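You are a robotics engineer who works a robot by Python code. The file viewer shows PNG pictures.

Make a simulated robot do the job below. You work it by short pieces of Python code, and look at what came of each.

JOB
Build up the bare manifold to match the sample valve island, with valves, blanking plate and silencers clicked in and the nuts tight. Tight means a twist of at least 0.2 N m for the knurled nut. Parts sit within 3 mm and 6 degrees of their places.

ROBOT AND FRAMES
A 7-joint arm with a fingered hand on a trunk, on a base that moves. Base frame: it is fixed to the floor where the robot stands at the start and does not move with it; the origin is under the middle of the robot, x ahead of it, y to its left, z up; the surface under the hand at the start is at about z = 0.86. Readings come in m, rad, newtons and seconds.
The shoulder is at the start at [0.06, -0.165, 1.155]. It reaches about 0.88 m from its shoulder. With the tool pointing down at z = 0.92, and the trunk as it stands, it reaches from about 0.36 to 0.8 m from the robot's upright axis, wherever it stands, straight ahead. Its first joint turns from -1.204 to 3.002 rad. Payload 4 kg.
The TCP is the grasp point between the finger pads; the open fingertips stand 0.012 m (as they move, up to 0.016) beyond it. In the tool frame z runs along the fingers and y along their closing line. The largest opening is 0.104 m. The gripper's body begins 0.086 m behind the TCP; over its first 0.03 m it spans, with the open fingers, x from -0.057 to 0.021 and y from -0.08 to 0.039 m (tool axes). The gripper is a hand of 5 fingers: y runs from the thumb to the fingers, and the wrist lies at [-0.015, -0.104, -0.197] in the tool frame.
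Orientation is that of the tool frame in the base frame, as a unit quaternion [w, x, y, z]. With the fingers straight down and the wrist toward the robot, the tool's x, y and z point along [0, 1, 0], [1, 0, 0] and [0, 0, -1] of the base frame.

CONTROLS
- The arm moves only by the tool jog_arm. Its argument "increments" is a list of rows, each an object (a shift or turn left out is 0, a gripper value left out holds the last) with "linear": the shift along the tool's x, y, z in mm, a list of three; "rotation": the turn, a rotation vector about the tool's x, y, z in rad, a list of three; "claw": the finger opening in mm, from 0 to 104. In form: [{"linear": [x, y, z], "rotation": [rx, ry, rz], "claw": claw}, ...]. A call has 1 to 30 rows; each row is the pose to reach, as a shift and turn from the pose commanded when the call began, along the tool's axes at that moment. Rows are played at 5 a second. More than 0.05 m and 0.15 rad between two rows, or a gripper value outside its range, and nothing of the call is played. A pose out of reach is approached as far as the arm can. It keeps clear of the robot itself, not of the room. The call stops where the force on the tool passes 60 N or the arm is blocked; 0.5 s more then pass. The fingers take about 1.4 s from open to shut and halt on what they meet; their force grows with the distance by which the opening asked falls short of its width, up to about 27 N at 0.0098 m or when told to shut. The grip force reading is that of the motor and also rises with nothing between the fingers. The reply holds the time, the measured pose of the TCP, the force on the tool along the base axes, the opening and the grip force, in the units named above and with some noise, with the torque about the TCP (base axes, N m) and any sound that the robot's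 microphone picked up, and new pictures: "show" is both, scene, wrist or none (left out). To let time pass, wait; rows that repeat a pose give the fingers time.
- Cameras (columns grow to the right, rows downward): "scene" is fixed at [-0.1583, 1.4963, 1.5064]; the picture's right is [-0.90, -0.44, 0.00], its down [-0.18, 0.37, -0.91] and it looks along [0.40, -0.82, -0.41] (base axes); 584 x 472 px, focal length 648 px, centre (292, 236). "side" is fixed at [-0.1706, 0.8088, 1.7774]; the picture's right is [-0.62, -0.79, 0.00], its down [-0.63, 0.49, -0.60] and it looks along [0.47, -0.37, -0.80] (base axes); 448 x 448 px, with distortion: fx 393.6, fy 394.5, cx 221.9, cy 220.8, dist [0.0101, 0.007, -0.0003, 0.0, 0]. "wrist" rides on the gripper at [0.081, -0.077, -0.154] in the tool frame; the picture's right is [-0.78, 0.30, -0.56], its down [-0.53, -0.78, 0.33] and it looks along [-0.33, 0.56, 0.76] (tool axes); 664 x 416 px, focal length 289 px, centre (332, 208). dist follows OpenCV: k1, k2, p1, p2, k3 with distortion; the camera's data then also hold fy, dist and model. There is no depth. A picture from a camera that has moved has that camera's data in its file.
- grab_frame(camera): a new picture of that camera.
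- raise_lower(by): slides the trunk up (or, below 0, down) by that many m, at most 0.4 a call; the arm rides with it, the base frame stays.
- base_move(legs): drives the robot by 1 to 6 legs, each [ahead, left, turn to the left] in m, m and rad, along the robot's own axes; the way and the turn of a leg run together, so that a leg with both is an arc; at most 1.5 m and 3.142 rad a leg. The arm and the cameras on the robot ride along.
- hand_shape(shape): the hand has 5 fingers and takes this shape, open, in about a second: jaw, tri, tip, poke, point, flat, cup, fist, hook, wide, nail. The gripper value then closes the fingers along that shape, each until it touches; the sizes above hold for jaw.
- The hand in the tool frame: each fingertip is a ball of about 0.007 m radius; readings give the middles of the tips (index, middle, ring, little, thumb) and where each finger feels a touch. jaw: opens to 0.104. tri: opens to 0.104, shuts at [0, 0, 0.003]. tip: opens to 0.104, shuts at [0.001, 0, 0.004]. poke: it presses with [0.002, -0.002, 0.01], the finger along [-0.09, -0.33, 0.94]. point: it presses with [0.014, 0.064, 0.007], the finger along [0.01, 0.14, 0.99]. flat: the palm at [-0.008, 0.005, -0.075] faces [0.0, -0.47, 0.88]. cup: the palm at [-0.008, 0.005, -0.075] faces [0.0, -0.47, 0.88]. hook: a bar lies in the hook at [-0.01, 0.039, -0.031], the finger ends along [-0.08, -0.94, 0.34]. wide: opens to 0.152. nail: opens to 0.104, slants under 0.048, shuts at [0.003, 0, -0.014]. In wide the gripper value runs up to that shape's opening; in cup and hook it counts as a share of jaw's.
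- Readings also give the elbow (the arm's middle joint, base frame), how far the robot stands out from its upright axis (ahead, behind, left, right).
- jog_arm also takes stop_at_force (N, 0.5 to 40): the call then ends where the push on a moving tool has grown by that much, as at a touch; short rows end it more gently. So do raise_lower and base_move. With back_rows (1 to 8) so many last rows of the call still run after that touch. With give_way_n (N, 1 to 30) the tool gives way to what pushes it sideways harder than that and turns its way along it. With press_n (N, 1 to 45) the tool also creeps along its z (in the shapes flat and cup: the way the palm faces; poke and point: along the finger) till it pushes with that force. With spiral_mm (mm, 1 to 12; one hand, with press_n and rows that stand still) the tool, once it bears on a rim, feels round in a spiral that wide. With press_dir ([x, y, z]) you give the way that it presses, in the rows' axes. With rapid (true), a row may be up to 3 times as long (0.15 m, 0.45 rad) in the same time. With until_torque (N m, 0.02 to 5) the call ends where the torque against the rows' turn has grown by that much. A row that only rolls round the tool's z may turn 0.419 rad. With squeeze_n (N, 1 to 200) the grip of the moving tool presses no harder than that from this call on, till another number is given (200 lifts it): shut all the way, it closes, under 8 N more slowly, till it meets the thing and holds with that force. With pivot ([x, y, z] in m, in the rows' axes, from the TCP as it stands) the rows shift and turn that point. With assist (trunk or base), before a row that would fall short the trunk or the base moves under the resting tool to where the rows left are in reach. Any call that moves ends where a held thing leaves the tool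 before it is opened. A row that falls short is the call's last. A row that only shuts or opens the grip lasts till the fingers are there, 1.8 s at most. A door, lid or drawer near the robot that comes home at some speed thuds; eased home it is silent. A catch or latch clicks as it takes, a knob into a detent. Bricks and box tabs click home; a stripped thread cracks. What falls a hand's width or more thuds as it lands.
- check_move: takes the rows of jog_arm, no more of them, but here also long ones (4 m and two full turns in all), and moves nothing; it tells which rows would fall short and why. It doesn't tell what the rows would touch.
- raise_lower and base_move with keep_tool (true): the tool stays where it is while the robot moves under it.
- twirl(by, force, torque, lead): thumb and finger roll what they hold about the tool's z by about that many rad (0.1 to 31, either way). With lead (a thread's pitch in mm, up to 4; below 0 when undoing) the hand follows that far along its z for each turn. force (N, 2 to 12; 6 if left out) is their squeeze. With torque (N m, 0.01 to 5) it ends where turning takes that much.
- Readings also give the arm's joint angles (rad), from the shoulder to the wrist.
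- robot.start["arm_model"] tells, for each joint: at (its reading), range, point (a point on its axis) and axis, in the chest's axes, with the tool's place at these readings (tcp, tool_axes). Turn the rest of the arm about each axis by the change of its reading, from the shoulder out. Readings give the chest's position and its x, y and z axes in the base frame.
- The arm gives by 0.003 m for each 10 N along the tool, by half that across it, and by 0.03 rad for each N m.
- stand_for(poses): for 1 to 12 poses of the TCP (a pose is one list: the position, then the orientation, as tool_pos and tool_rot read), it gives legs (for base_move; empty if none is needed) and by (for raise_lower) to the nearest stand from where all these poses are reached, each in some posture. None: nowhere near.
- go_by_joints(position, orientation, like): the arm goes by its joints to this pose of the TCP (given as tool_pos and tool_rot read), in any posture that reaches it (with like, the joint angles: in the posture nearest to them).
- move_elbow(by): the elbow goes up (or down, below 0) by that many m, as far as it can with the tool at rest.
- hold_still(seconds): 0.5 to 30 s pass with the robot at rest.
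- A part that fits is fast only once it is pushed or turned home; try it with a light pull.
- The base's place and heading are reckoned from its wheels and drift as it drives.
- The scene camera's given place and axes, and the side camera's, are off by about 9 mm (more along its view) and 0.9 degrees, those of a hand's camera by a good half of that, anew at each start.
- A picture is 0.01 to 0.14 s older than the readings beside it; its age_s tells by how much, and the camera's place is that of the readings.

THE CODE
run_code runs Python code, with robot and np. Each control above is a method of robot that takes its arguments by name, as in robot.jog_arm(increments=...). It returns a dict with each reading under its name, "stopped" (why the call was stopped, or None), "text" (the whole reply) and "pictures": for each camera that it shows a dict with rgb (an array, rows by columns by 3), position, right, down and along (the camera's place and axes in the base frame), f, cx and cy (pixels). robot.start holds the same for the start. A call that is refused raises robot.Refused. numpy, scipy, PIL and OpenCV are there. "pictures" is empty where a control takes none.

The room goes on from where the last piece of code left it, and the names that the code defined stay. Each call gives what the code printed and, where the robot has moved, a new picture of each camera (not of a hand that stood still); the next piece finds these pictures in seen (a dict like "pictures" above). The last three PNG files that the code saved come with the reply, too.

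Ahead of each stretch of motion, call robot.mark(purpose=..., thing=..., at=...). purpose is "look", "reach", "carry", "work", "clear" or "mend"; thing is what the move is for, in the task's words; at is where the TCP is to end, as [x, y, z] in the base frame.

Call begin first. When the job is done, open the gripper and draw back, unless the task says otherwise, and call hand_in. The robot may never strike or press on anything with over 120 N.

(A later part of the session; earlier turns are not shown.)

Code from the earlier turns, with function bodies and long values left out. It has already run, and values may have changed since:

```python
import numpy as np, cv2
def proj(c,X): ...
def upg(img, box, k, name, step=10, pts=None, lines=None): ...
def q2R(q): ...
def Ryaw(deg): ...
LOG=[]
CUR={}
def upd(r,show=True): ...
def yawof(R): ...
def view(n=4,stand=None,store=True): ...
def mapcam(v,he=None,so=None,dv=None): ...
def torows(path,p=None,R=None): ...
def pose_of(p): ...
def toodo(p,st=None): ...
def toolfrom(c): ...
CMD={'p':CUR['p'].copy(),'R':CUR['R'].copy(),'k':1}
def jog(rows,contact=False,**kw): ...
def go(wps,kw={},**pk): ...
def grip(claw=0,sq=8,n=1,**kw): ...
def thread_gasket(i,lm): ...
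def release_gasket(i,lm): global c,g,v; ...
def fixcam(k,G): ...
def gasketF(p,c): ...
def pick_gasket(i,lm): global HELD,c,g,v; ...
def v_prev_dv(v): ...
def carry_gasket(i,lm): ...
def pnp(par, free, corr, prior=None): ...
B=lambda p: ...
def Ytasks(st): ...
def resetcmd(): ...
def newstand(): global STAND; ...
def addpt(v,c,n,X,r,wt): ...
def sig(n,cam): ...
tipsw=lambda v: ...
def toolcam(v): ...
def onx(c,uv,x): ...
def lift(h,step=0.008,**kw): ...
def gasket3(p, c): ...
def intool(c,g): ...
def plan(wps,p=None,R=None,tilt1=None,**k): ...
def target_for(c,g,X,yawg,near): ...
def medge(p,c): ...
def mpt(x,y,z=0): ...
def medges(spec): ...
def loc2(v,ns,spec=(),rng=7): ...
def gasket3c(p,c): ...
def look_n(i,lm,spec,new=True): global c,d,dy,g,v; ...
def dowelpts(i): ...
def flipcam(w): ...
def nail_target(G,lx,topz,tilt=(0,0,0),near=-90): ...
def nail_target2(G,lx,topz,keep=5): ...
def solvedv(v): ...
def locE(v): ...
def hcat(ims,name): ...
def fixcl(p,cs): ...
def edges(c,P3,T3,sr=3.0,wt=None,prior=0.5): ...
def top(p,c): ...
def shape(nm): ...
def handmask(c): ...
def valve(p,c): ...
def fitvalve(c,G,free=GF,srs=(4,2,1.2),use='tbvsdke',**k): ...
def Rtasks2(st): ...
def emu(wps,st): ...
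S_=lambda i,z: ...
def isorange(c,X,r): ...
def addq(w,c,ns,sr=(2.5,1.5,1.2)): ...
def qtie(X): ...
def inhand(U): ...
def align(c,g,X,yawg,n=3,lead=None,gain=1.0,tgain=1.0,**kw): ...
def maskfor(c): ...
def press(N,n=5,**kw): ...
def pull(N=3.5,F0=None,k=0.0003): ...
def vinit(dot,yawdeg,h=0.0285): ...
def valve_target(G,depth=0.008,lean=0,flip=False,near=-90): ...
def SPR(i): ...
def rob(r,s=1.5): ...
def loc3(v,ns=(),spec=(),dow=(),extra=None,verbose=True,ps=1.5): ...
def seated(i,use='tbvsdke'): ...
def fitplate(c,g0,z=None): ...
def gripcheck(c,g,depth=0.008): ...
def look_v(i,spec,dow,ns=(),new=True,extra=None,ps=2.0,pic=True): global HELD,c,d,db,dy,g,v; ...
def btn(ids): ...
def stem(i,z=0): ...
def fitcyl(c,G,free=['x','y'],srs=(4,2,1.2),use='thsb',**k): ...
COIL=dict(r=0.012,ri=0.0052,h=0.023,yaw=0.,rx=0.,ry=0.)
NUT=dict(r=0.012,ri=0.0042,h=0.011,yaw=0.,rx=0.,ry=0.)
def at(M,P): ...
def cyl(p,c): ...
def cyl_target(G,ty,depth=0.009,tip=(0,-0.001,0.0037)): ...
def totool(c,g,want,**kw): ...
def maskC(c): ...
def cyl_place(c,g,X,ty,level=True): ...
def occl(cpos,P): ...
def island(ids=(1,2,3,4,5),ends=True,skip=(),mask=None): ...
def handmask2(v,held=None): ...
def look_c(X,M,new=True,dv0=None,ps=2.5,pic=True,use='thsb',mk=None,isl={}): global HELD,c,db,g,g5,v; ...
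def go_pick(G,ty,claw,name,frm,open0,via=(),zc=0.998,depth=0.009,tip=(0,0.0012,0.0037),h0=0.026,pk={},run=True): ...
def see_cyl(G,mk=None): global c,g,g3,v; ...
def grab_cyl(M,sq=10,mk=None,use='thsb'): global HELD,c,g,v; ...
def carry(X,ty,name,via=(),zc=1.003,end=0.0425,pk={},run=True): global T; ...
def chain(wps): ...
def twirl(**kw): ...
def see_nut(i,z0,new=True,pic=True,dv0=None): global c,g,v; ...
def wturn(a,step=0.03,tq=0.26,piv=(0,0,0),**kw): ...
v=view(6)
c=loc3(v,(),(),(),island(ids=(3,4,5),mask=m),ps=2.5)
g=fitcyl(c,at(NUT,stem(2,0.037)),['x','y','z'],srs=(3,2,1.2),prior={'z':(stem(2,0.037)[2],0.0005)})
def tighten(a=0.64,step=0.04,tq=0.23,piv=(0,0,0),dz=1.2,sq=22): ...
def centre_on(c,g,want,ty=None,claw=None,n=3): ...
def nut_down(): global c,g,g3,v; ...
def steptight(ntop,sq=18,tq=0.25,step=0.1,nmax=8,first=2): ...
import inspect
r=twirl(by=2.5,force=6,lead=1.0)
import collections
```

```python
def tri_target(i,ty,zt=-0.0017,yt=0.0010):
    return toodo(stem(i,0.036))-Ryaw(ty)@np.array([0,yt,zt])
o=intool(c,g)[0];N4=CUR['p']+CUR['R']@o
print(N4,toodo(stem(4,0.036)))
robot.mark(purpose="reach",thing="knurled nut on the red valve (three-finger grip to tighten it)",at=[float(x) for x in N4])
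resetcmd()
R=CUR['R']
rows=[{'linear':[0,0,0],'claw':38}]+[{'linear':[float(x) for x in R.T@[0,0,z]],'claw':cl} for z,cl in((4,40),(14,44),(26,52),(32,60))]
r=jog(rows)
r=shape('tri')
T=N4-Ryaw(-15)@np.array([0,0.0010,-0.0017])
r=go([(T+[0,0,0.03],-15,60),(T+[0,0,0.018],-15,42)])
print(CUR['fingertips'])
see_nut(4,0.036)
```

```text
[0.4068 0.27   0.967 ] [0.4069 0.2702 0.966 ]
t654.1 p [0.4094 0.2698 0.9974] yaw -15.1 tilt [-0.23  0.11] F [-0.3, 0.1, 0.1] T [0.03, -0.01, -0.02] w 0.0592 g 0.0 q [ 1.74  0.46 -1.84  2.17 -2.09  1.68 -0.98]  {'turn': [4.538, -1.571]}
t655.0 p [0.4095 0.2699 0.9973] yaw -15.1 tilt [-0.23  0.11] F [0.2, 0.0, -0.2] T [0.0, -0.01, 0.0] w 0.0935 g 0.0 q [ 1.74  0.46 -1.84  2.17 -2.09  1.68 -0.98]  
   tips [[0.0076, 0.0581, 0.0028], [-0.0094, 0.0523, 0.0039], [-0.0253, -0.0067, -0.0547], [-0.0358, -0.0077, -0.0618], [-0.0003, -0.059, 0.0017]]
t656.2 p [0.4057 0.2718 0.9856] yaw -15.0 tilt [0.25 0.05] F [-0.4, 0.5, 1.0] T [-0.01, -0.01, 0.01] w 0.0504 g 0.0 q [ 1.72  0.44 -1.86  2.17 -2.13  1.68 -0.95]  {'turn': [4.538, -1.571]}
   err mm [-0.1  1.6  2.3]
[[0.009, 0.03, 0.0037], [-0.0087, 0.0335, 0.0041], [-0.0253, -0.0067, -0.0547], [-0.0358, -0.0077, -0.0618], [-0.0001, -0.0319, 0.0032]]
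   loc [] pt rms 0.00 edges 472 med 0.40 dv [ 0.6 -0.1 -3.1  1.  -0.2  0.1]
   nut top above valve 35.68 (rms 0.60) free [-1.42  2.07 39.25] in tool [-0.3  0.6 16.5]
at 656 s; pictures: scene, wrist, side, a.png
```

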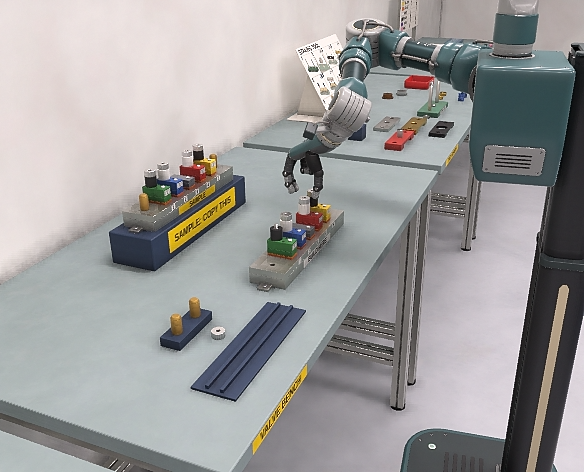

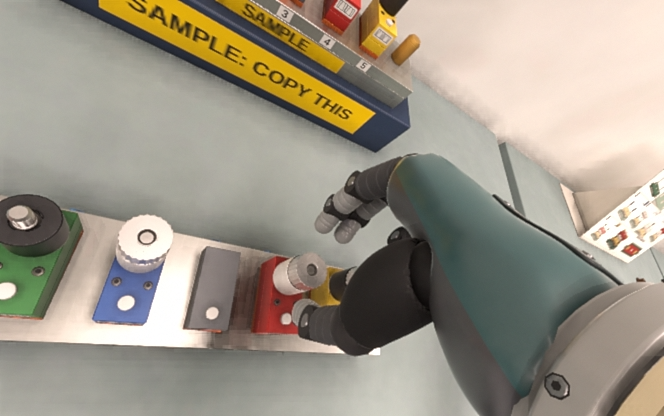

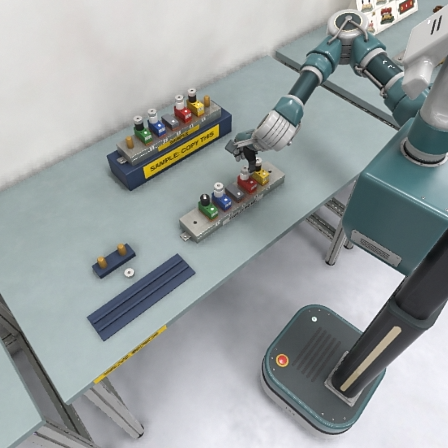

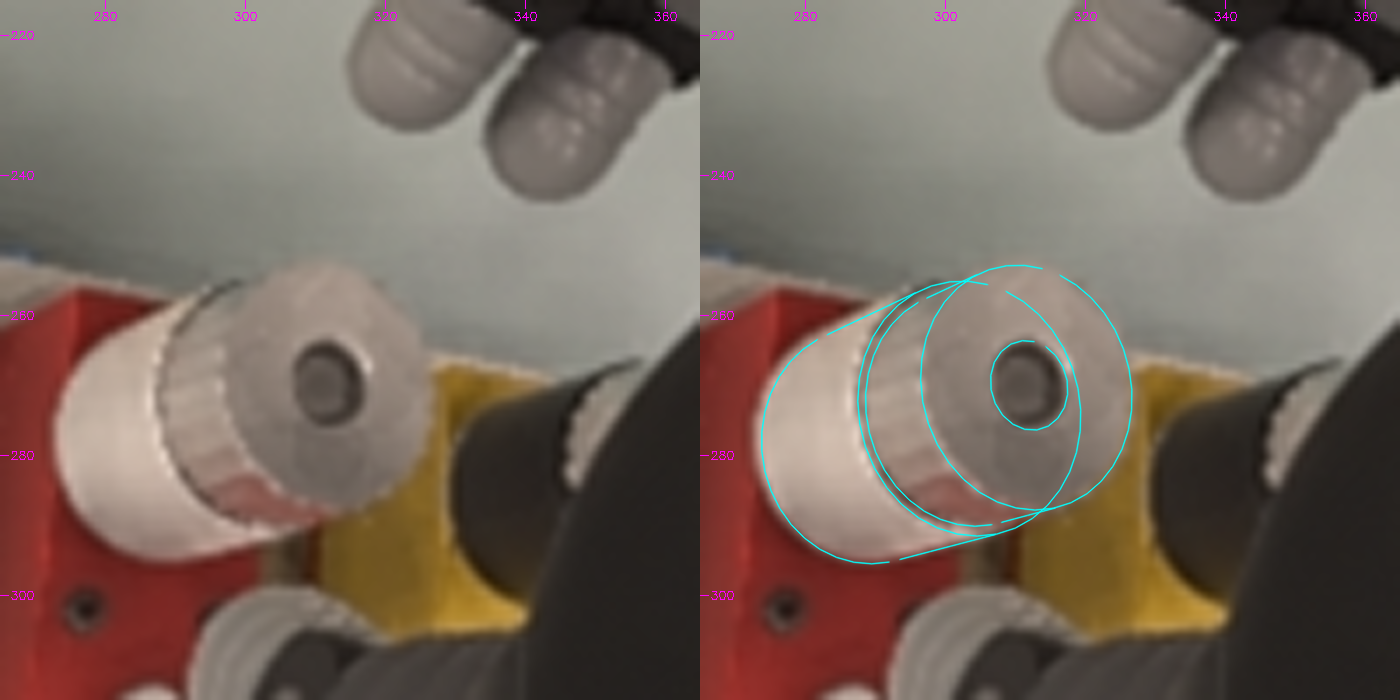

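```python
def nut_xy(i,z=0.036,new=True,pic=True,dv0=None):
    """seated nut on stem i: fit x,y with its known height"""
    global v,c,g
    if new:
        if dv0 is None: dv0=v.get('dv')
        v=view();v['dv']=np.array(dv0).copy()
    c=mapcam(v,dv=v.get('dv'));g0=at(NUT,stem(i,z));m=handmask2(v,[proj(c,l[0]) for l in cyl(g0,c)])
    c=loc3(v,(),(),(),island(mask=m,skip=(i,)),ps=2.5);c['mask']=maskC(c)
    g=fitcyl(c,g0,['x','y'],srs=(3,2,1.2));gz=fitcyl(c,g0,['z'],srs=(3,2,1.2))
    print('   nut off stem axis',np.round((pose_of(g)[:3]-stem(i))*1000,2),'rms %.2f'%g['_rms'],'| z only %.2f rms %.2f'%((gz['z']-stem(i)[2])*1000,gz['_rms']),'in tool',np.round(intool(c,g)[0]*1000,1))
    if pic:
        u=proj(c,pose_of(g)[None,:3])[0];x,y=int(u[0]),int(u[1]);box=(x-55,y-45,x+45,y+55)
        a=upg(c['rgb'],box,7,None,step=20);b=upg(c['rgb'],box,7,None,lines=[proj(c,l[0]) for l in cyl(g,c)+cyl(dict(at(COIL,stem(i,0.024)),_use='tsb'),c)],step=20);hcat([a,b],'a.png')
nut_xy(4)
o=intool(c,g)[0];dp=CUR['R']@(o-np.array([0,0.0008,-0.0015]));print(dp)
R=CUR['R'];h=-dp[2]
zs=list(np.linspace(0.004,h-0.0025,4))+[h-0.001,h]
rows=[{'linear':[float(x) for x in R.T@[0.8*dp[0],0.8*dp[1],-z]*1000],'claw':36} for z in zs]
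r=jog(rows,stop_at_force=2)
print(CUR['fingertips'])
nut_xy(4)
```

```text
loc [] pt rms 0.00 edges 472 med 0.39 dv [ 0.6 -0.1 -3.1  1.3 -0.2  0.3]
   nut off stem axis [-0.27  0.3  36.  ] rms 0.65 | z only 35.62 rms 0.62 in tool [-0.1  0.3 16.2]
[-0.0005  0.0001 -0.0177]
t657.9 p [0.4064 0.2702 0.9652] yaw -15.0 tilt [ 0.32 -0.04] F [0.4, -0.5, 1.3] T [0.02, -0.01, -0.05] w 0.036 g 0.1 q [ 1.69  0.44 -1.89  2.16 -2.17  1.67 -0.93]  {'turn': [4.538, -1.396]}
[[0.0086, 0.0252, 0.0042], [-0.0081, 0.0246, 0.0044], [-0.0253, -0.0067, -0.0547], [-0.0363, -0.0078, -0.0609], [0.0001, -0.0268, 0.0027]]
   loc [] pt rms 0.00 edges 428 med 0.42 dv [ 0.1 -0.1 -2.8  0.8 -1.9  1. ]
   nut off stem axis [ 0.18  0.13 36.  ] rms 0.73 | z only 36.02 rms 0.62 in tool [ 0.5  1.2 -2.3]
at 658 s; pictures: scene, wrist, side, a.png
```

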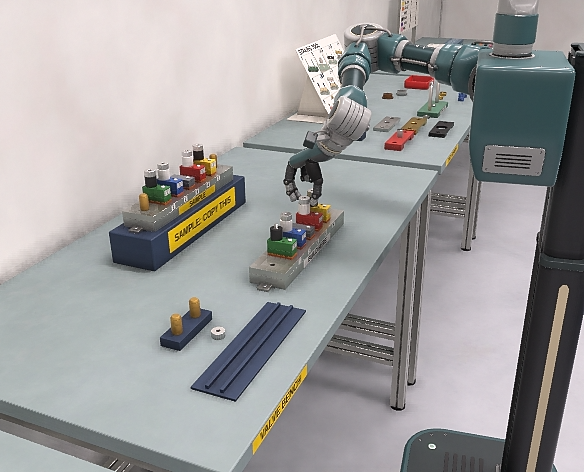

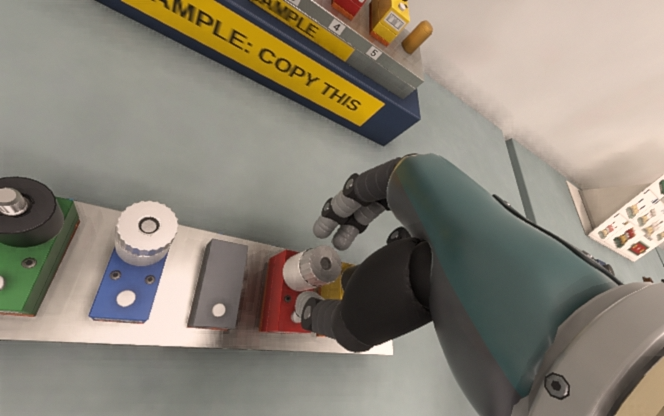

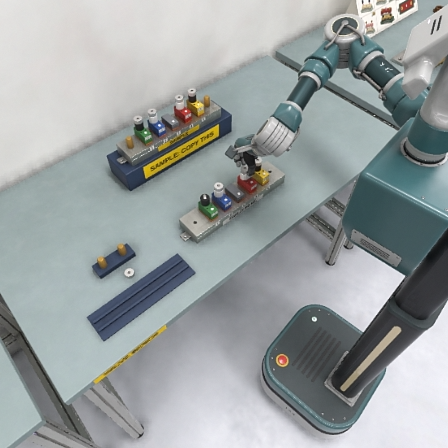

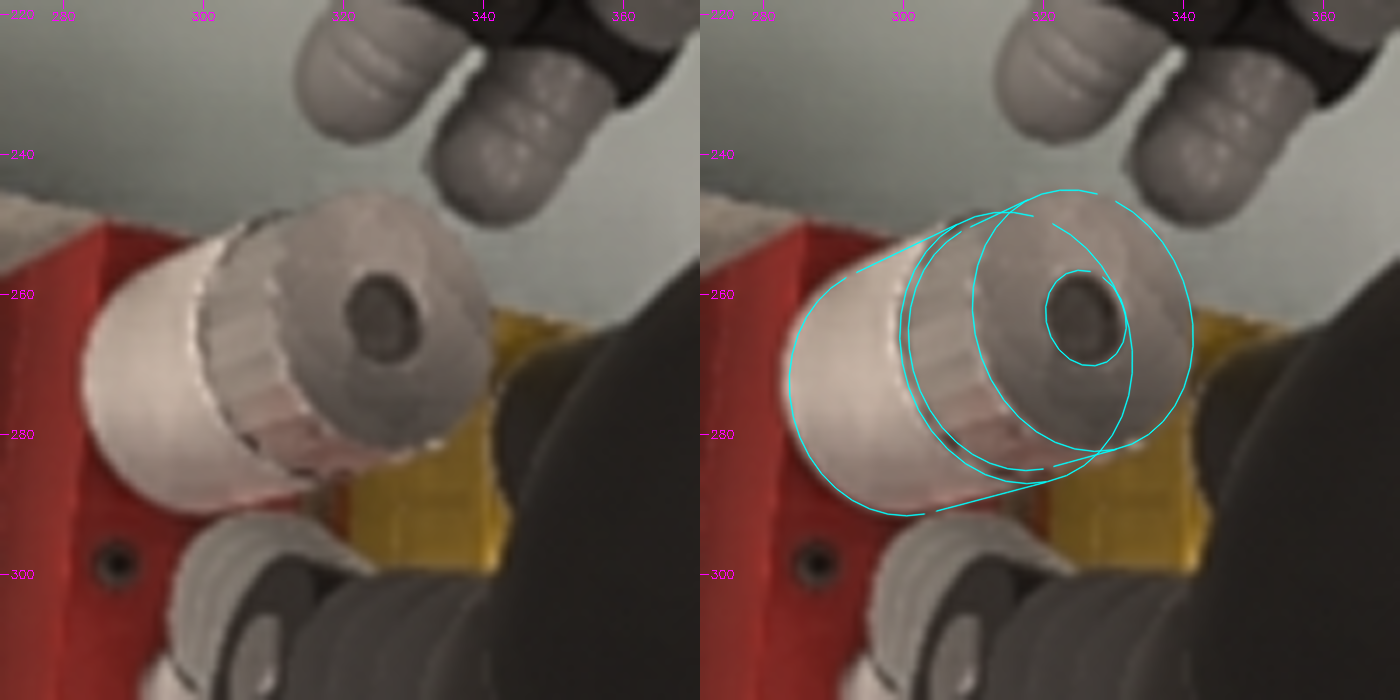

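```python
def tri_tight(ntop,sq=22,tq=0.26,step=0.1,nmax=10,first=1,fl=7,release=True,dz=0.0):
    r0=grip(0,sq,2);print('   touch',r0.get('touch'));out=[];a=0;why='nmax'
    for k in range(nmax):
        m=first if k==0 else 1
        r=robot.jog_arm(increments=[{'rotation':[0,0,step*(j+1)/2],'linear':[0,0,dz*(j+1)/2]} for j in range(2*m)],pivot=[float(ntop[0]),float(ntop[1]),0]);a+=step*m
        tp=np.array(r['fingertips'])*1000;out.append((a,r));T=r['ft_torque'][2];F=np.array(r['force'])
        if T>=tq: why='torque';break
        if tp[4,2]<ntop[2]*1000+2.0 or min(tp[0,2],tp[1,2])<ntop[2]*1000+2.0: why='riding up';break
        if np.hypot(*F[:2])>fl: why='side force';break
        if r['stopped']: why='stopped';break
        if tp[4,0]<-7.5: why='thumb aside';break
    if release: r2=robot.jog_arm(increments=[{'claw':36}])
    for a,r in out:
        tp=np.array(r['fingertips'])*1000;print('  a %.2f yaw %.1f T'%(a,yawof(q2R(r['tool_rot']))),r['ft_torque'],'F',r['force'],'idx',tp[0],'mid',tp[1],'th',tp[4],'g',r['grasp_force'],'p',r['tool_pos'],r.get('heard',''))
    print('   touch',out[-1][1].get('touch'));print('   ended by',why)
    if release: upd(r2);CUR['claw']=36
    else: upd(out[-1][1])
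    resetcmd();return out
ntop=intool(c,g)[0]
robot.mark(purpose="work",thing="knurled nut on the red valve (tighten)",at=[float(x) for x in CUR['p']])
out=tri_tight(ntop,sq=22,tq=0.26)
nut_xy(4)
```

```text
t659.6 p [0.4061 0.2702 0.965 ] yaw -15.0 tilt [ 0.32 -0.04] F [-0.9, 0.2, -0.3] T [-0.01, -0.01, 0.02] w 0.0168 g 21.9 q [ 1.69  0.44 -1.9   2.16 -2.17  1.67 -0.93]  {'mean force': [0.08, 0.11, 0.0], 'touch': [[0.0077, 0.0107, 0.0038], [-0.0077, 0.0123, 0.0036], None, None, [0.0001, -0.0104, 0.0019]], 'turn': [4.538, -1.396]}
   tips [[0.0105, 0.0148, 0.0046], [-0.0095, 0.0146, 0.0029], [-0.0263, -0.0061, -0.0608], [-0.0353, -0.0065, -0.0667], [0.0004, -0.0163, 0.0021]]
   touch [[0.0077, 0.0107, 0.0038], [-0.0077, 0.0123, 0.0036], None, None, [0.0001, -0.0104, 0.0019]]
  a 0.10 yaw -20.4 T [-0.03, -0.03, 0.07] F [-0.7, 2.1, -0.1] idx [ 9.4 14.9  3.7] mid [-9.5 14.6  2.9] th [ -2.4 -15.2   1.8] g 21.7 p [0.4062, 0.2707, 0.9653] 
  a 0.20 yaw -26.1 T [0.02, -0.07, 0.09] F [3.1, 1.3, -0.5] idx [ 9.4 14.9  3.7] mid [-8.5 15.8  3.8] th [ -2.9 -15.    2.4] g 22.2 p [0.4061, 0.2703, 0.9653] 
  a 0.30 yaw -31.7 T [0.0, -0.01, 0.13] F [0.8, 0.9, 0.1] idx [ 9.4 14.9  3.7] mid [-8.5 14.8  4.2] th [ -0.3 -15.7   2. ] g 21.8 p [0.4066, 0.2705, 0.9654] 
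  a 0.40 yaw -37.4 T [0.02, -0.05, 0.15] F [3.2, 1.5, 0.0] idx [ 8.9 13.4  3.6] mid [-8.  16.1  4. ] th [ -0.5 -15.8   2.3] g 21.9 p [0.4059, 0.2714, 0.966] 
  a 0.50 yaw -43.1 T [-0.02, -0.05, 0.2] F [3.1, 1.6, 0.9] idx [10.1 14.4  2.5] mid [-6.6 16.   3.7] th [ -1.7 -16.    1.5] g 21.9 p [0.406, 0.2714, 0.9662] 
  a 0.60 yaw -48.7 T [-0.03, -0.06, 0.28] F [3.8, 0.4, 0.2] idx [ 8.6 14.1  3.2] mid [-7.8 16.4  3.8] th [ -1.7 -16.3   2.3] g 22.2 p [0.4069, 0.27, 0.9664] 
   touch [[0.0058, 0.0112, 0.0027], [-0.0058, 0.0121, 0.005], None, None, [-0.0015, -0.0113, 0.0019]]
   ended by torque
t666.6 p [0.407  0.2697 0.9659] yaw -48.1 tilt [0.28 0.23] F [0.3, 0.3, 0.8] T [0.02, 0.0, 0.01] w 0.0373 g 0.1 q [ 1.83  0.23 -2.02  1.96 -1.76  1.71 -0.43]  {'mean force': [0.78, 0.28, 0.48], 'turn': [4.014, -2.094]}
   loc [] pt rms 0.00 edges 326 med 0.33 dv [ 0.5  0.1 -0.5  2.4  3.7 -1.4]
   nut off stem axis [ 0.03 -0.2  36.  ] rms 0.58 | z only 36.28 rms 0.55 in tool [-0.5  1.1 -1.9]
at 667 s; pictures: scene, wrist, side, a.png
```

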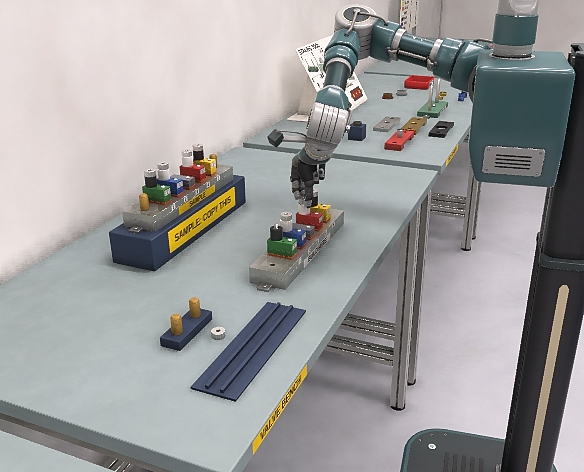

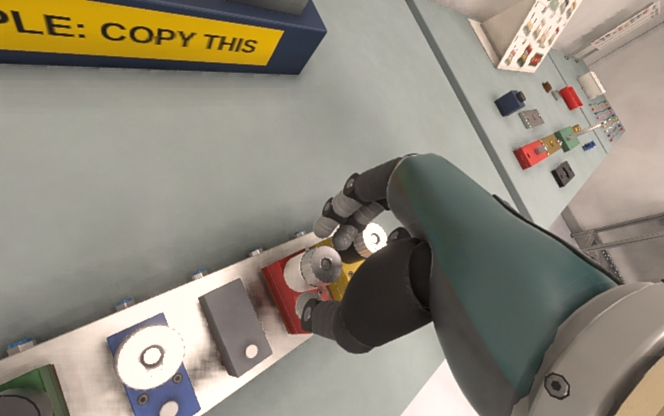

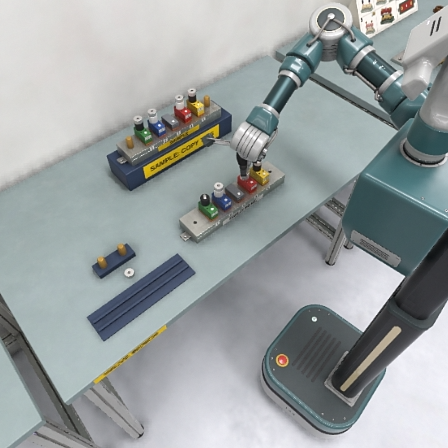

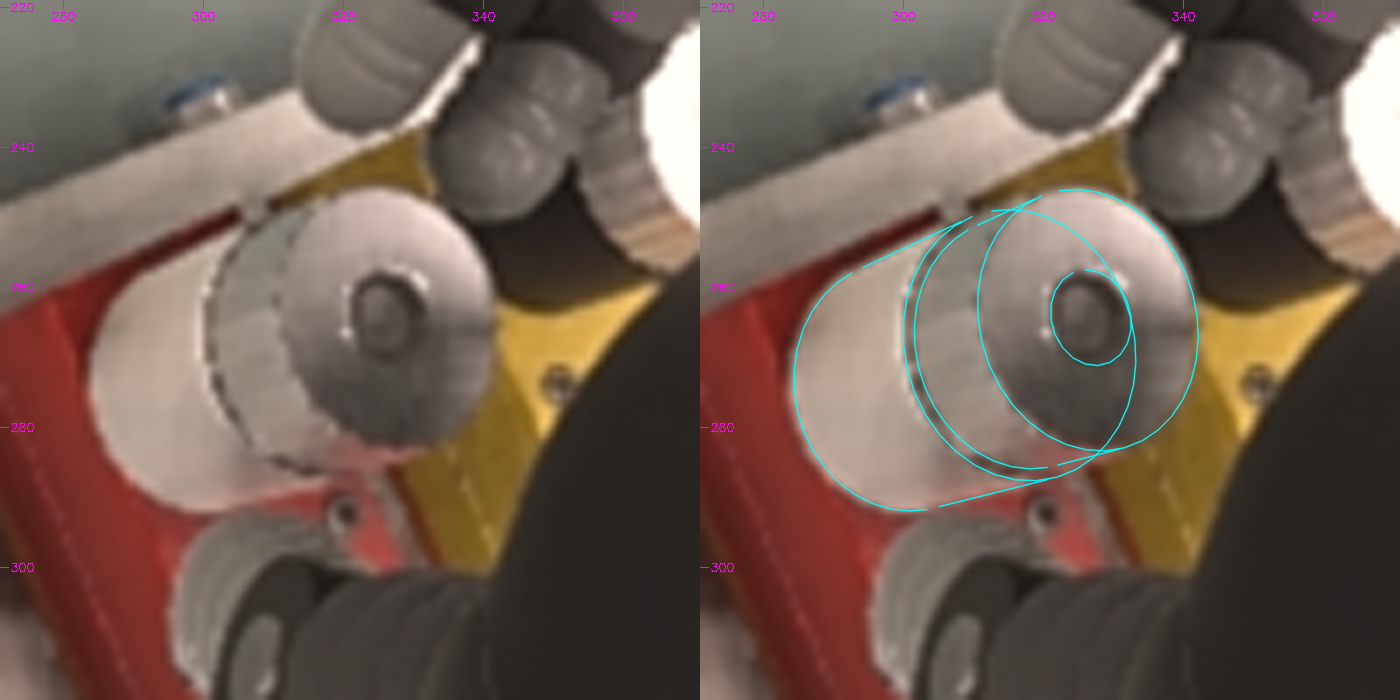

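```python
def to_nut(i,name,frm,ty=-15,zc=0.026,claw=38,h0=0.016,run=True):
    P,Rm=toolfrom(c)
    Nn=CUR['p']+CUR['R']@(Rm.T@(stem(i,0.036)-P)) if False else toodo(stem(i,0.036))
    T=Nn-Ryaw(ty)@np.array([0,0.0010,-0.0017]);p=CUR['p'].copy();y0=CUR['yaw'];resetcmd()
    d=(T-p)[:2];d/=np.linalg.norm(d)
    wps=[(p+[0,0,0.016],y0,claw),(p+np.r_[0.008*d,zc],y0+(ty-y0)*0.1,claw),(T+np.r_[-0.006*d,zc],ty-(ty-y0)*0.05,claw),(T+[0,0,h0],ty,claw)]
    path=plan(wps,p=CMD['p'],R=CMD['R']);t=robot.check_move(increments=torows(path,CMD['p'],CMD['R']))['text'].split('\n')[0];print(len(path),t)
    if not run or 'every row' not in t:
        for w in path: print(np.round(w[0],4),round(w[3],1))
        return None
    robot.mark(purpose="reach",thing=name,at=[float(x) for x in T])
    return go(wps)
to_nut(5,"","",run=False)
```

```text
8 every row is in reach
[0.407  0.2696 0.9759] -48.0
[0.4072 0.2611 0.9913] -44.1
[0.4074 0.2528 0.9915] -37.7
[0.4076 0.2448 0.9911] -31.3
[0.4078 0.2367 0.9908] -24.8
[0.4079 0.2296 0.9904] -19.2
[0.4081 0.2234 0.9852] -15.8
[0.4081 0.2205 0.9803] -15.0
at 667 s; pictures: scene, wrist, side
```

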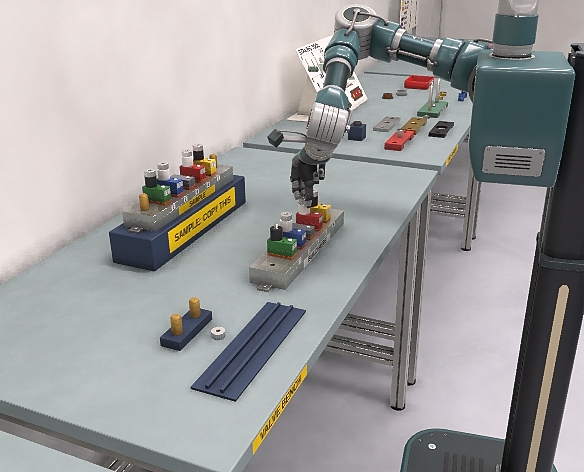

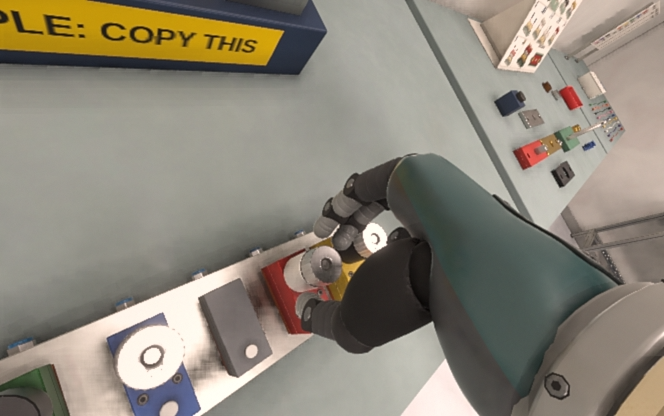

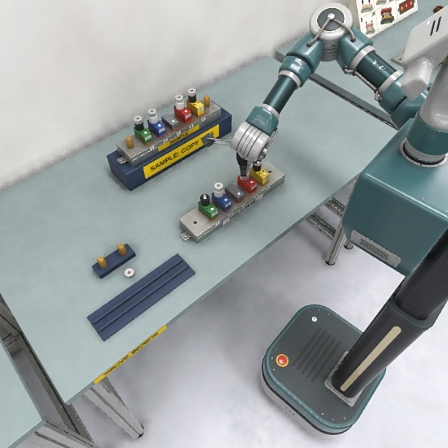

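```python
r=to_nut(5,"knurled nut on the yellow valve (three-finger grip to tighten it)","")
nut_xy(5)
```

```text
8 every row is in reach
t668.5 p [0.4054 0.2212 0.9809] yaw -16.1 tilt [-0.41 -0.02] F [0.4, 0.3, -0.2] T [0.01, 0.0, 0.0] w 0.0393 g 0.1 q [ 1.93  0.52 -2.1   2.26 -2.08  1.5  -0.88]  {'turn': [4.538, -1.396]}
   err mm [-2.7  0.7  0.6]
   loc [] pt rms 0.00 edges 479 med 0.38 dv [-1.4  0.3 -1.8  0.8  1.3 -1.4]
   nut off stem axis [ 0.05  0.1  36.  ] rms 0.55 | z only 35.96 rms 0.59 in tool [-0.4  4.4 13.3]
at 669 s; pictures: scene, wrist, side, a.png
```

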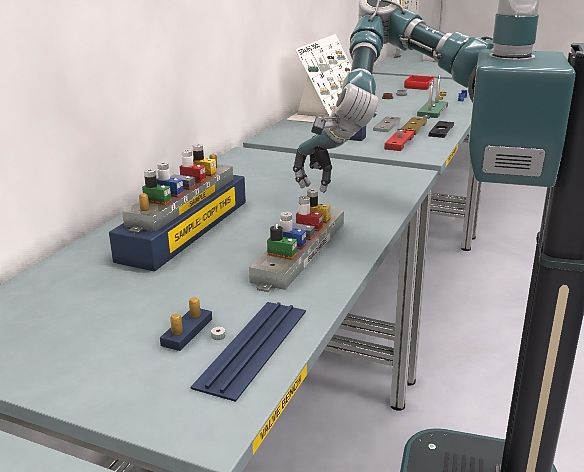

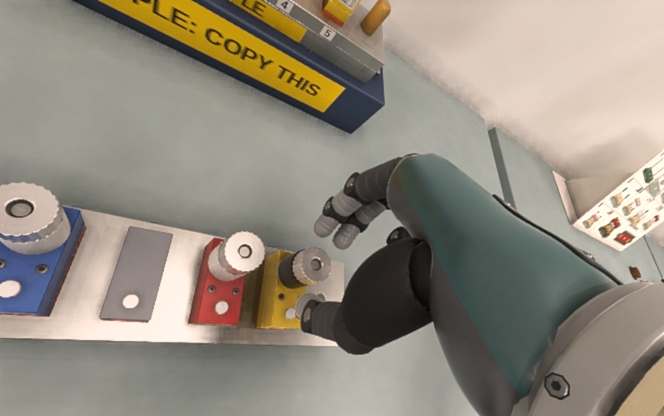

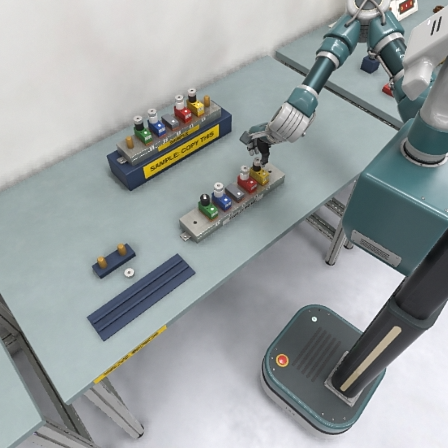

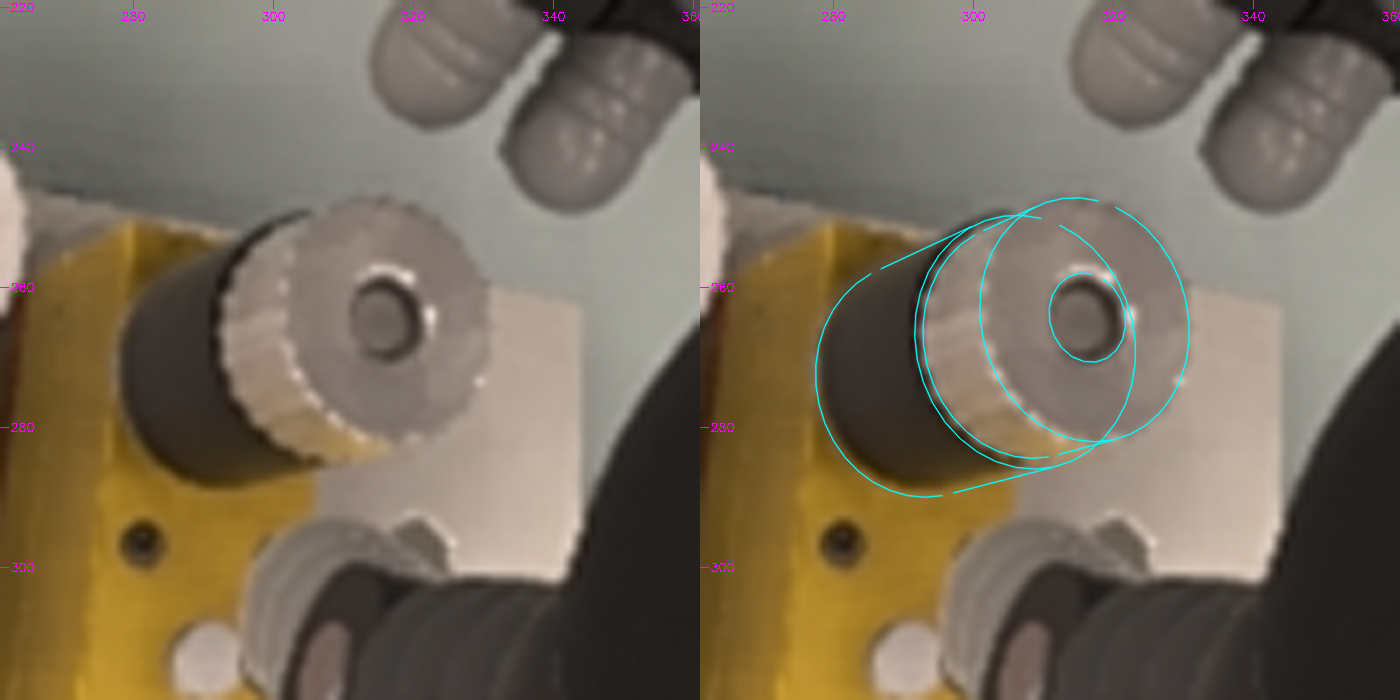

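```python
def onto_nut(i,want=(0,0.0009,-0.0013),k=0.8):
    o=intool(c,g)[0];dp=CUR['R']@(o-np.array(want));R=CUR['R'];h=-dp[2]
    zs=[0.001]+list(np.linspace(0.004,h-0.0025,3))+[h-0.001,h]
    rows=[{'linear':[float(x) for x in R.T@[k*dp[0],k*dp[1],-z]*1000],'claw':36} for z in zs]
    r=jog(rows,stop_at_force=2);print(CUR['fingertips']);nut_xy(i)
onto_nut(5)
```

```text
t670.0 p [0.4081 0.2201 0.9652] yaw -16.3 tilt [-0.44 -0.18] F [-0.6, -0.6, 0.6] T [0.0, -0.03, 0.03] w 0.0351 g 0.1 q [ 1.9   0.52 -2.12  2.25 -2.12  1.49 -0.87]  {'turn': [4.538, -1.396]}
[[0.0088, 0.0243, 0.0036], [-0.0088, 0.025, 0.004], [-0.0249, -0.0068, -0.0556], [-0.0365, -0.0083, -0.0622], [0.0, -0.0259, 0.0023]]
   loc [] pt rms 0.00 edges 433 med 0.40 dv [-0.7 -0.  -2.7 -0.3 -0.7 -1.9]
   nut off stem axis [ 0.07  0.01 36.  ] rms 0.43 | z only 36.06 rms 0.42 in tool [ 0.9  1.3 -1.8]
at 670 s; pictures: scene, wrist, side, a.png
```

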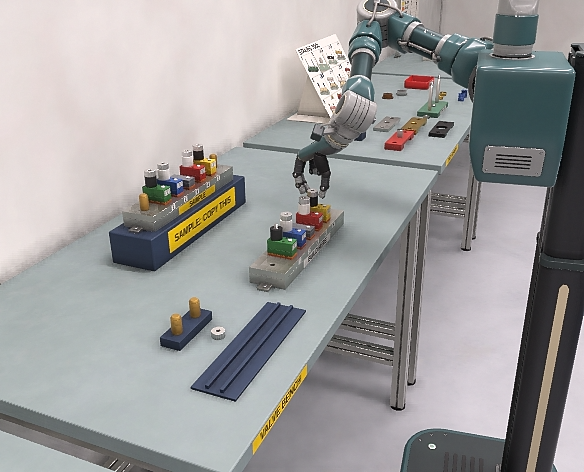

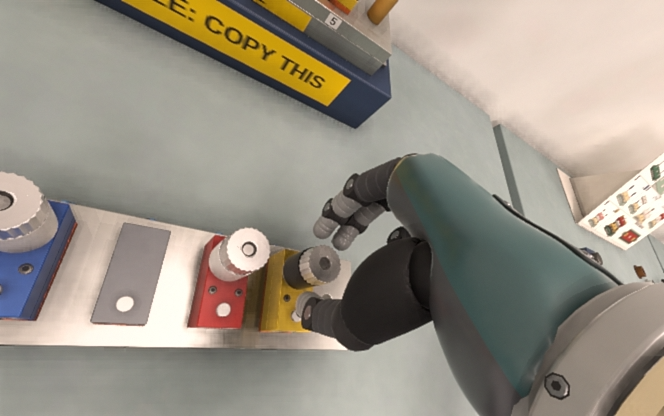

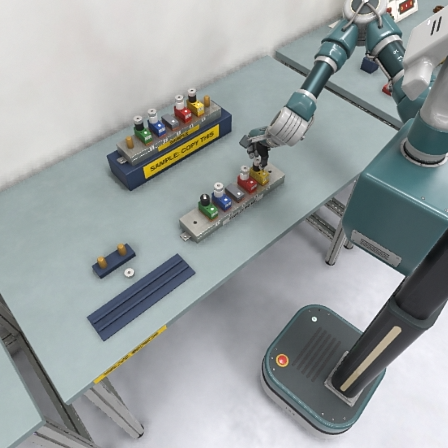

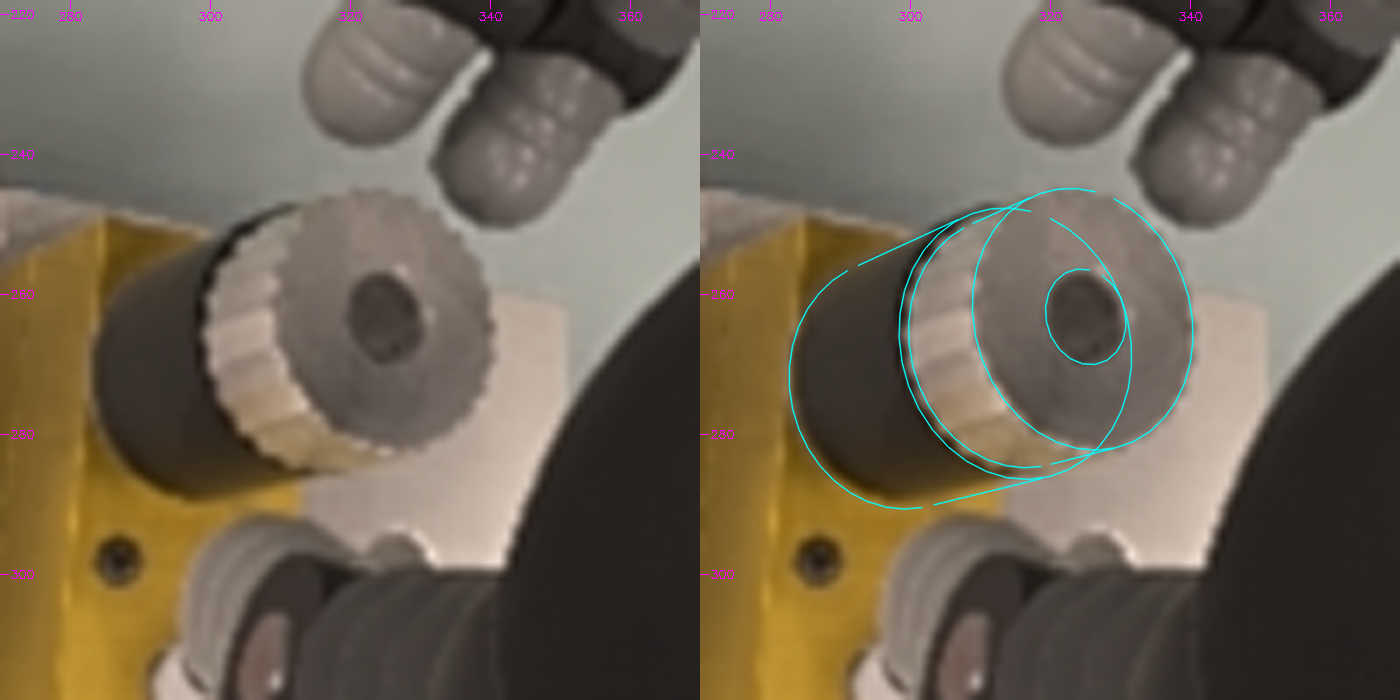

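```python
src=inspect.getsource(tri_tight).replace("if T>=tq: why='torque';break","if (T>=tq and len(out)>1 and out[-2][1]['ft_torque'][2]>=tq-0.075) or T>=tq+0.05: why='torque';break")
exec(src)
ntop=intool(c,g)[0]
robot.mark(purpose="work",thing="knurled nut on the yellow valve (tighten)",at=[float(x) for x in CUR['p']])
out=tri_tight(ntop,sq=22,tq=0.26)
nut_xy(5)
```

```text
t671.7 p [0.4079 0.2205 0.9653] yaw -16.1 tilt [-0.41 -0.02] F [-0.8, 0.9, 1.0] T [0.02, -0.01, 0.06] w 0.0178 g 21.8 q [ 1.9   0.52 -2.12  2.26 -2.12  1.49 -0.87]  {'mean force': [-0.18, 0.16, 0.05], 'touch': [[0.006, 0.0129, 0.0034], [-0.007, 0.0113, 0.0048], None, None, [0.0006, -0.0106, 0.0038]], 'turn': [4.538, -1.396]}
   tips [[0.0084, 0.0159, 0.0034], [-0.0086, 0.0158, 0.0029], [-0.0248, -0.0063, -0.0608], [-0.0361, -0.0064, -0.0673], [-0.0011, -0.0155, 0.003]]
   touch [[0.006, 0.0129, 0.0034], [-0.007, 0.0113, 0.0048], None, None, [0.0006, -0.0106, 0.0038]]
  a 0.10 yaw -21.4 T [0.0, 0.02, 0.06] F [-2.1, -1.2, -0.2] idx [10.  14.2  3.1] mid [-10.1  16.4   2.7] th [ -2.3 -15.    1.6] g 22.1 p [0.4074, 0.2192, 0.9657] 
  a 0.20 yaw -27.6 T [0.03, -0.01, 0.11] F [-3.0, -0.4, -0.6] idx [ 8.3 15.2  3.7] mid [-10.6  14.9   2.4] th [ -2.4 -15.2   1.5] g 21.9 p [0.4077, 0.2196, 0.9658] 
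  a 0.30 yaw -32.8 T [0.0, 0.0, 0.14] F [-3.0, -1.0, 1.2] idx [ 8.  16.   4.2] mid [-10.6  14.9   2.4] th [ -3.1 -14.7   3.3] g 21.9 p [0.4078, 0.2193, 0.9659] 
  a 0.40 yaw -38.9 T [-0.01, -0.02, 0.1] F [-2.3, 0.2, -0.1] idx [ 9.3 15.1  2.4] mid [-10.6  14.9   2.4] th [  0.6 -14.5   2.9] g 22.0 p [0.4096, 0.2211, 0.9669] 
  a 0.50 yaw -44.4 T [0.0, 0.02, 0.18] F [-0.8, 1.5, -0.2] idx [ 8.5 13.7  2.9] mid [-10.6  14.9   2.4] th [  0.6 -15.4   3.3] g 21.9 p [0.41, 0.2216, 0.9668] 
  a 0.60 yaw -49.9 T [-0.02, 0.01, 0.15] F [0.3, 0.7, -0.5] idx [ 8.5 13.7  2.9] mid [-10.2  16.2   2.7] th [ -0.8 -15.2   2.8] g 22.4 p [0.409, 0.2217, 0.9669] 
  a 0.70 yaw -55.9 T [0.02, 0.03, 0.2] F [2.5, 2.4, -0.5] idx [ 9.7 14.2  3.1] mid [-10.2  15.6   4.5] th [ -1.4 -14.6   2.4] g 22.1 p [0.4092, 0.2222, 0.9669] 
  a 0.80 yaw -61.4 T [-0.01, -0.01, 0.26] F [1.7, 1.5, -0.1] idx [ 7.9 14.7  3.3] mid [-7.4 16.5  4.4] th [ -0.9 -15.1   2.2] g 22.0 p [0.41, 0.2209, 0.9664] 
   touch [[0.0072, 0.0128, 0.0043], [-0.0058, 0.0119, 0.0041], None, None, [-0.0011, -0.0115, 0.0031]]
   ended by torque
t679.6 p [0.41   0.221  0.9668] yaw -61.9 tilt [-0.22 -0.06] F [0.1, -0.5, -0.4] T [-0.03, 0.0, 0.01] w 0.0364 g 0.0 q [ 1.84  0.34 -2.04  1.98 -1.67  1.75 -0.3 ]  {'mean force': [0.7, 0.1, -0.27], 'turn': [3.84, -2.094]}
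   loc [] pt rms 0.00 edges 252 med 0.26 dv [-0.6 -0.2 -1.8 -2.6  5.4  0.3]
   nut off stem axis [ 0.14  0.05 36.  ] rms 0.44 | z only 35.81 rms 0.42 in tool [-0.2  1.6 -0.9]
at 680 s; pictures: scene, wrist, side, a.png
```

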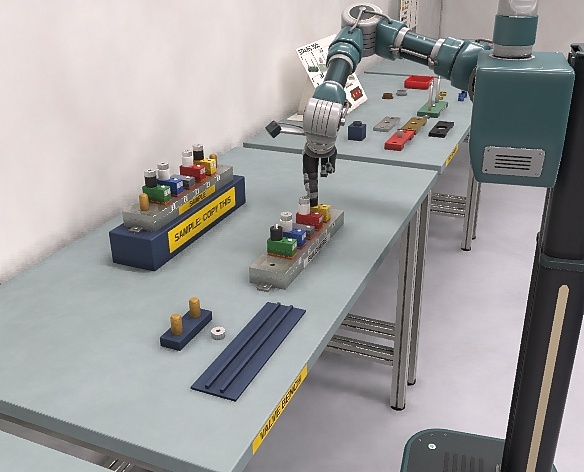

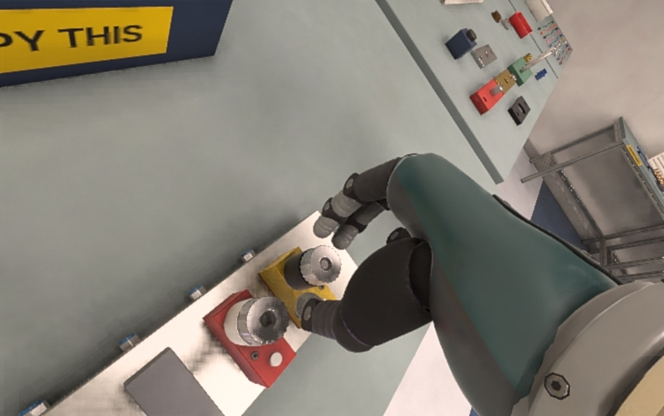

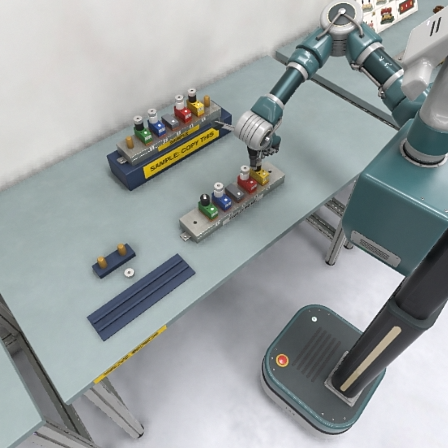

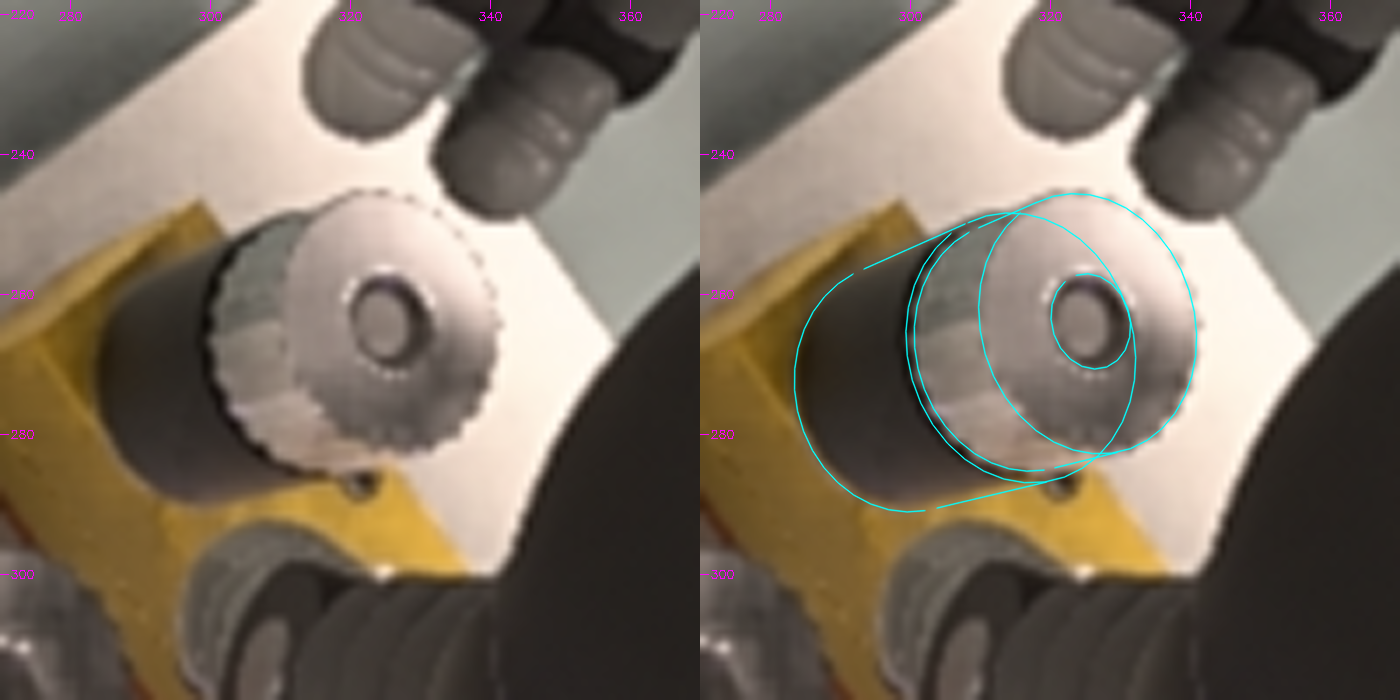

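```python
def tri_tight2(ntop,sq=24,tq=0.28,step=0.1,nmax=8,first=3,fl=7,pre=(0,0,0),op=34):
    rows=[{'linear':[float(x) for x in pre],'claw':28}]+[{'linear':[float(x) for x in pre],'claw':0}]*2
    r0=jog(rows,squeeze_n=sq);out=[];a=0;why='nmax'
    ntop=np.array(ntop)-np.array(pre)/1000
    for k in range(nmax):
        m=first if k==0 else 1
        r=robot.jog_arm(increments=[{'rotation':[0,0,step*(j+1)/2]} for j in range(2*m)],pivot=[float(ntop[0]),float(ntop[1]),0]);a+=step*m
        tp=np.array(r['fingertips'])*1000;out.append((a,r));T=r['ft_torque'][2];F=np.array(r['force'])
        Tp=out[-2][1]['ft_torque'][2] if len(out)>1 else 0
        if (T>=tq-0.01 and T+Tp>=2*tq-0.04) or T>=tq+0.05: why='torque';break
        if min(tp[0,2],tp[1,2],tp[4,2])<ntop[2]*1000+1.5: why='riding up';break
        if np.hypot(*F[:2])>fl: why='side force';break
        if r['stopped']: why='stopped';break
        if tp[4,0]<-7.5: why='thumb aside';break
    r2=robot.jog_arm(increments=[{'claw':op}])
    for a,r in out:
        tp=np.array(r['fingertips'])*1000;print('  a %.2f yaw %.1f T'%(a,yawof(q2R(r['tool_rot']))),r['ft_torque'],'F',r['force'],'idx',tp[0],'mid',tp[1],'th',tp[4],'g',r['grasp_force'],'p',r['tool_pos'],r.get('heard',''))
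    print('   touch',out[-1][1].get('touch'));print('   ended by',why)
    upd(r2);CUR['claw']=op;resetcmd();return out
print(chain([(CUR['p'],-85),(CUR['p'],-110),(CUR['p'],-125)]))
ntop=intool(c,g)[0]
out=tri_tight2(ntop,pre=(0,0.3,0.8),op=32)
nut_xy(5)
```

```text
every row is in reach
t681.1 p [0.4096 0.221  0.9661] yaw -61.9 tilt [-0.22 -0.06] F [0.0, 2.1, -0.4] T [-0.01, 0.05, 0.01] w 0.0215 g 24.3 q [ 1.84  0.34 -2.04  1.98 -1.67  1.75 -0.3 ]  {'mean force': [-0.98, 2.38, 0.23], 'touch': [[0.0064, 0.0137, 0.0034], [-0.0068, 0.0118, 0.003], None, None, [0.0004, -0.0109, 0.0019]], 'turn': [3.84, -2.094]}
  a 0.30 yaw -78.9 T [-0.03, 0.07, 0.07] F [1.5, 1.4, 3.0] idx [ 9.6 14.3  3.1] mid [-8.2 16.6  2.8] th [ -1.9 -15.1   2.3] g 23.8 p [0.4105, 0.2211, 0.9659] 
  a 0.40 yaw -84.6 T [-0.01, -0.01, 0.17] F [2.5, 1.7, 1.7] idx [ 9.6 14.3  3.1] mid [-8.2 16.6  2.8] th [ -1.9 -15.1   2.3] g 23.8 p [0.4107, 0.2211, 0.9653] 
  a 0.50 yaw -90.1 T [-0.04, -0.07, 0.26] F [1.9, -0.5, 0.7] idx [ 9.6 14.3  3.1] mid [-8.2 16.6  2.8] th [ -1.9 -15.1   2.3] g 23.4 p [0.4109, 0.2214, 0.9652] 
  a 0.60 yaw -95.6 T [-0.02, -0.02, 0.33] F [2.3, -0.5, 1.1] idx [ 9.6 14.3  3.1] mid [-9.  16.4  3.3] th [ -0.4 -14.6   2.4] g 23.5 p [0.411, 0.2215, 0.965] 
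   touch [[0.0059, 0.0124, 0.0036], [-0.0063, 0.0126, 0.0037], None, None, [0.0008, -0.0098, 0.0022]]
   ended by torque
t686.3 p [0.4088 0.2231 0.9653] yaw -96.3 tilt [-0.13 -0.22] F [-0.1, 0.0, 0.4] T [-0.01, 0.0, 0.01] w 0.0321 g 0.1 q [ 1.82  0.28 -2.04  1.74 -1.34  1.79  0.08]  {'mean force': [0.95, -0.59, 0.58], 'turn': [3.142, -2.618]}
   loc [] pt rms 0.00 edges 150 med 0.23 dv [-0.9 -0.3 -1.7 -0.4  9.3 -0.4]
   nut off stem axis [ 0.19 -0.17 36.  ] rms 0.39 | z only 35.88 rms 0.45 in tool [ 1.1  2.6 -2.6]
at 686 s; pictures: scene, wrist, side, a.png
```

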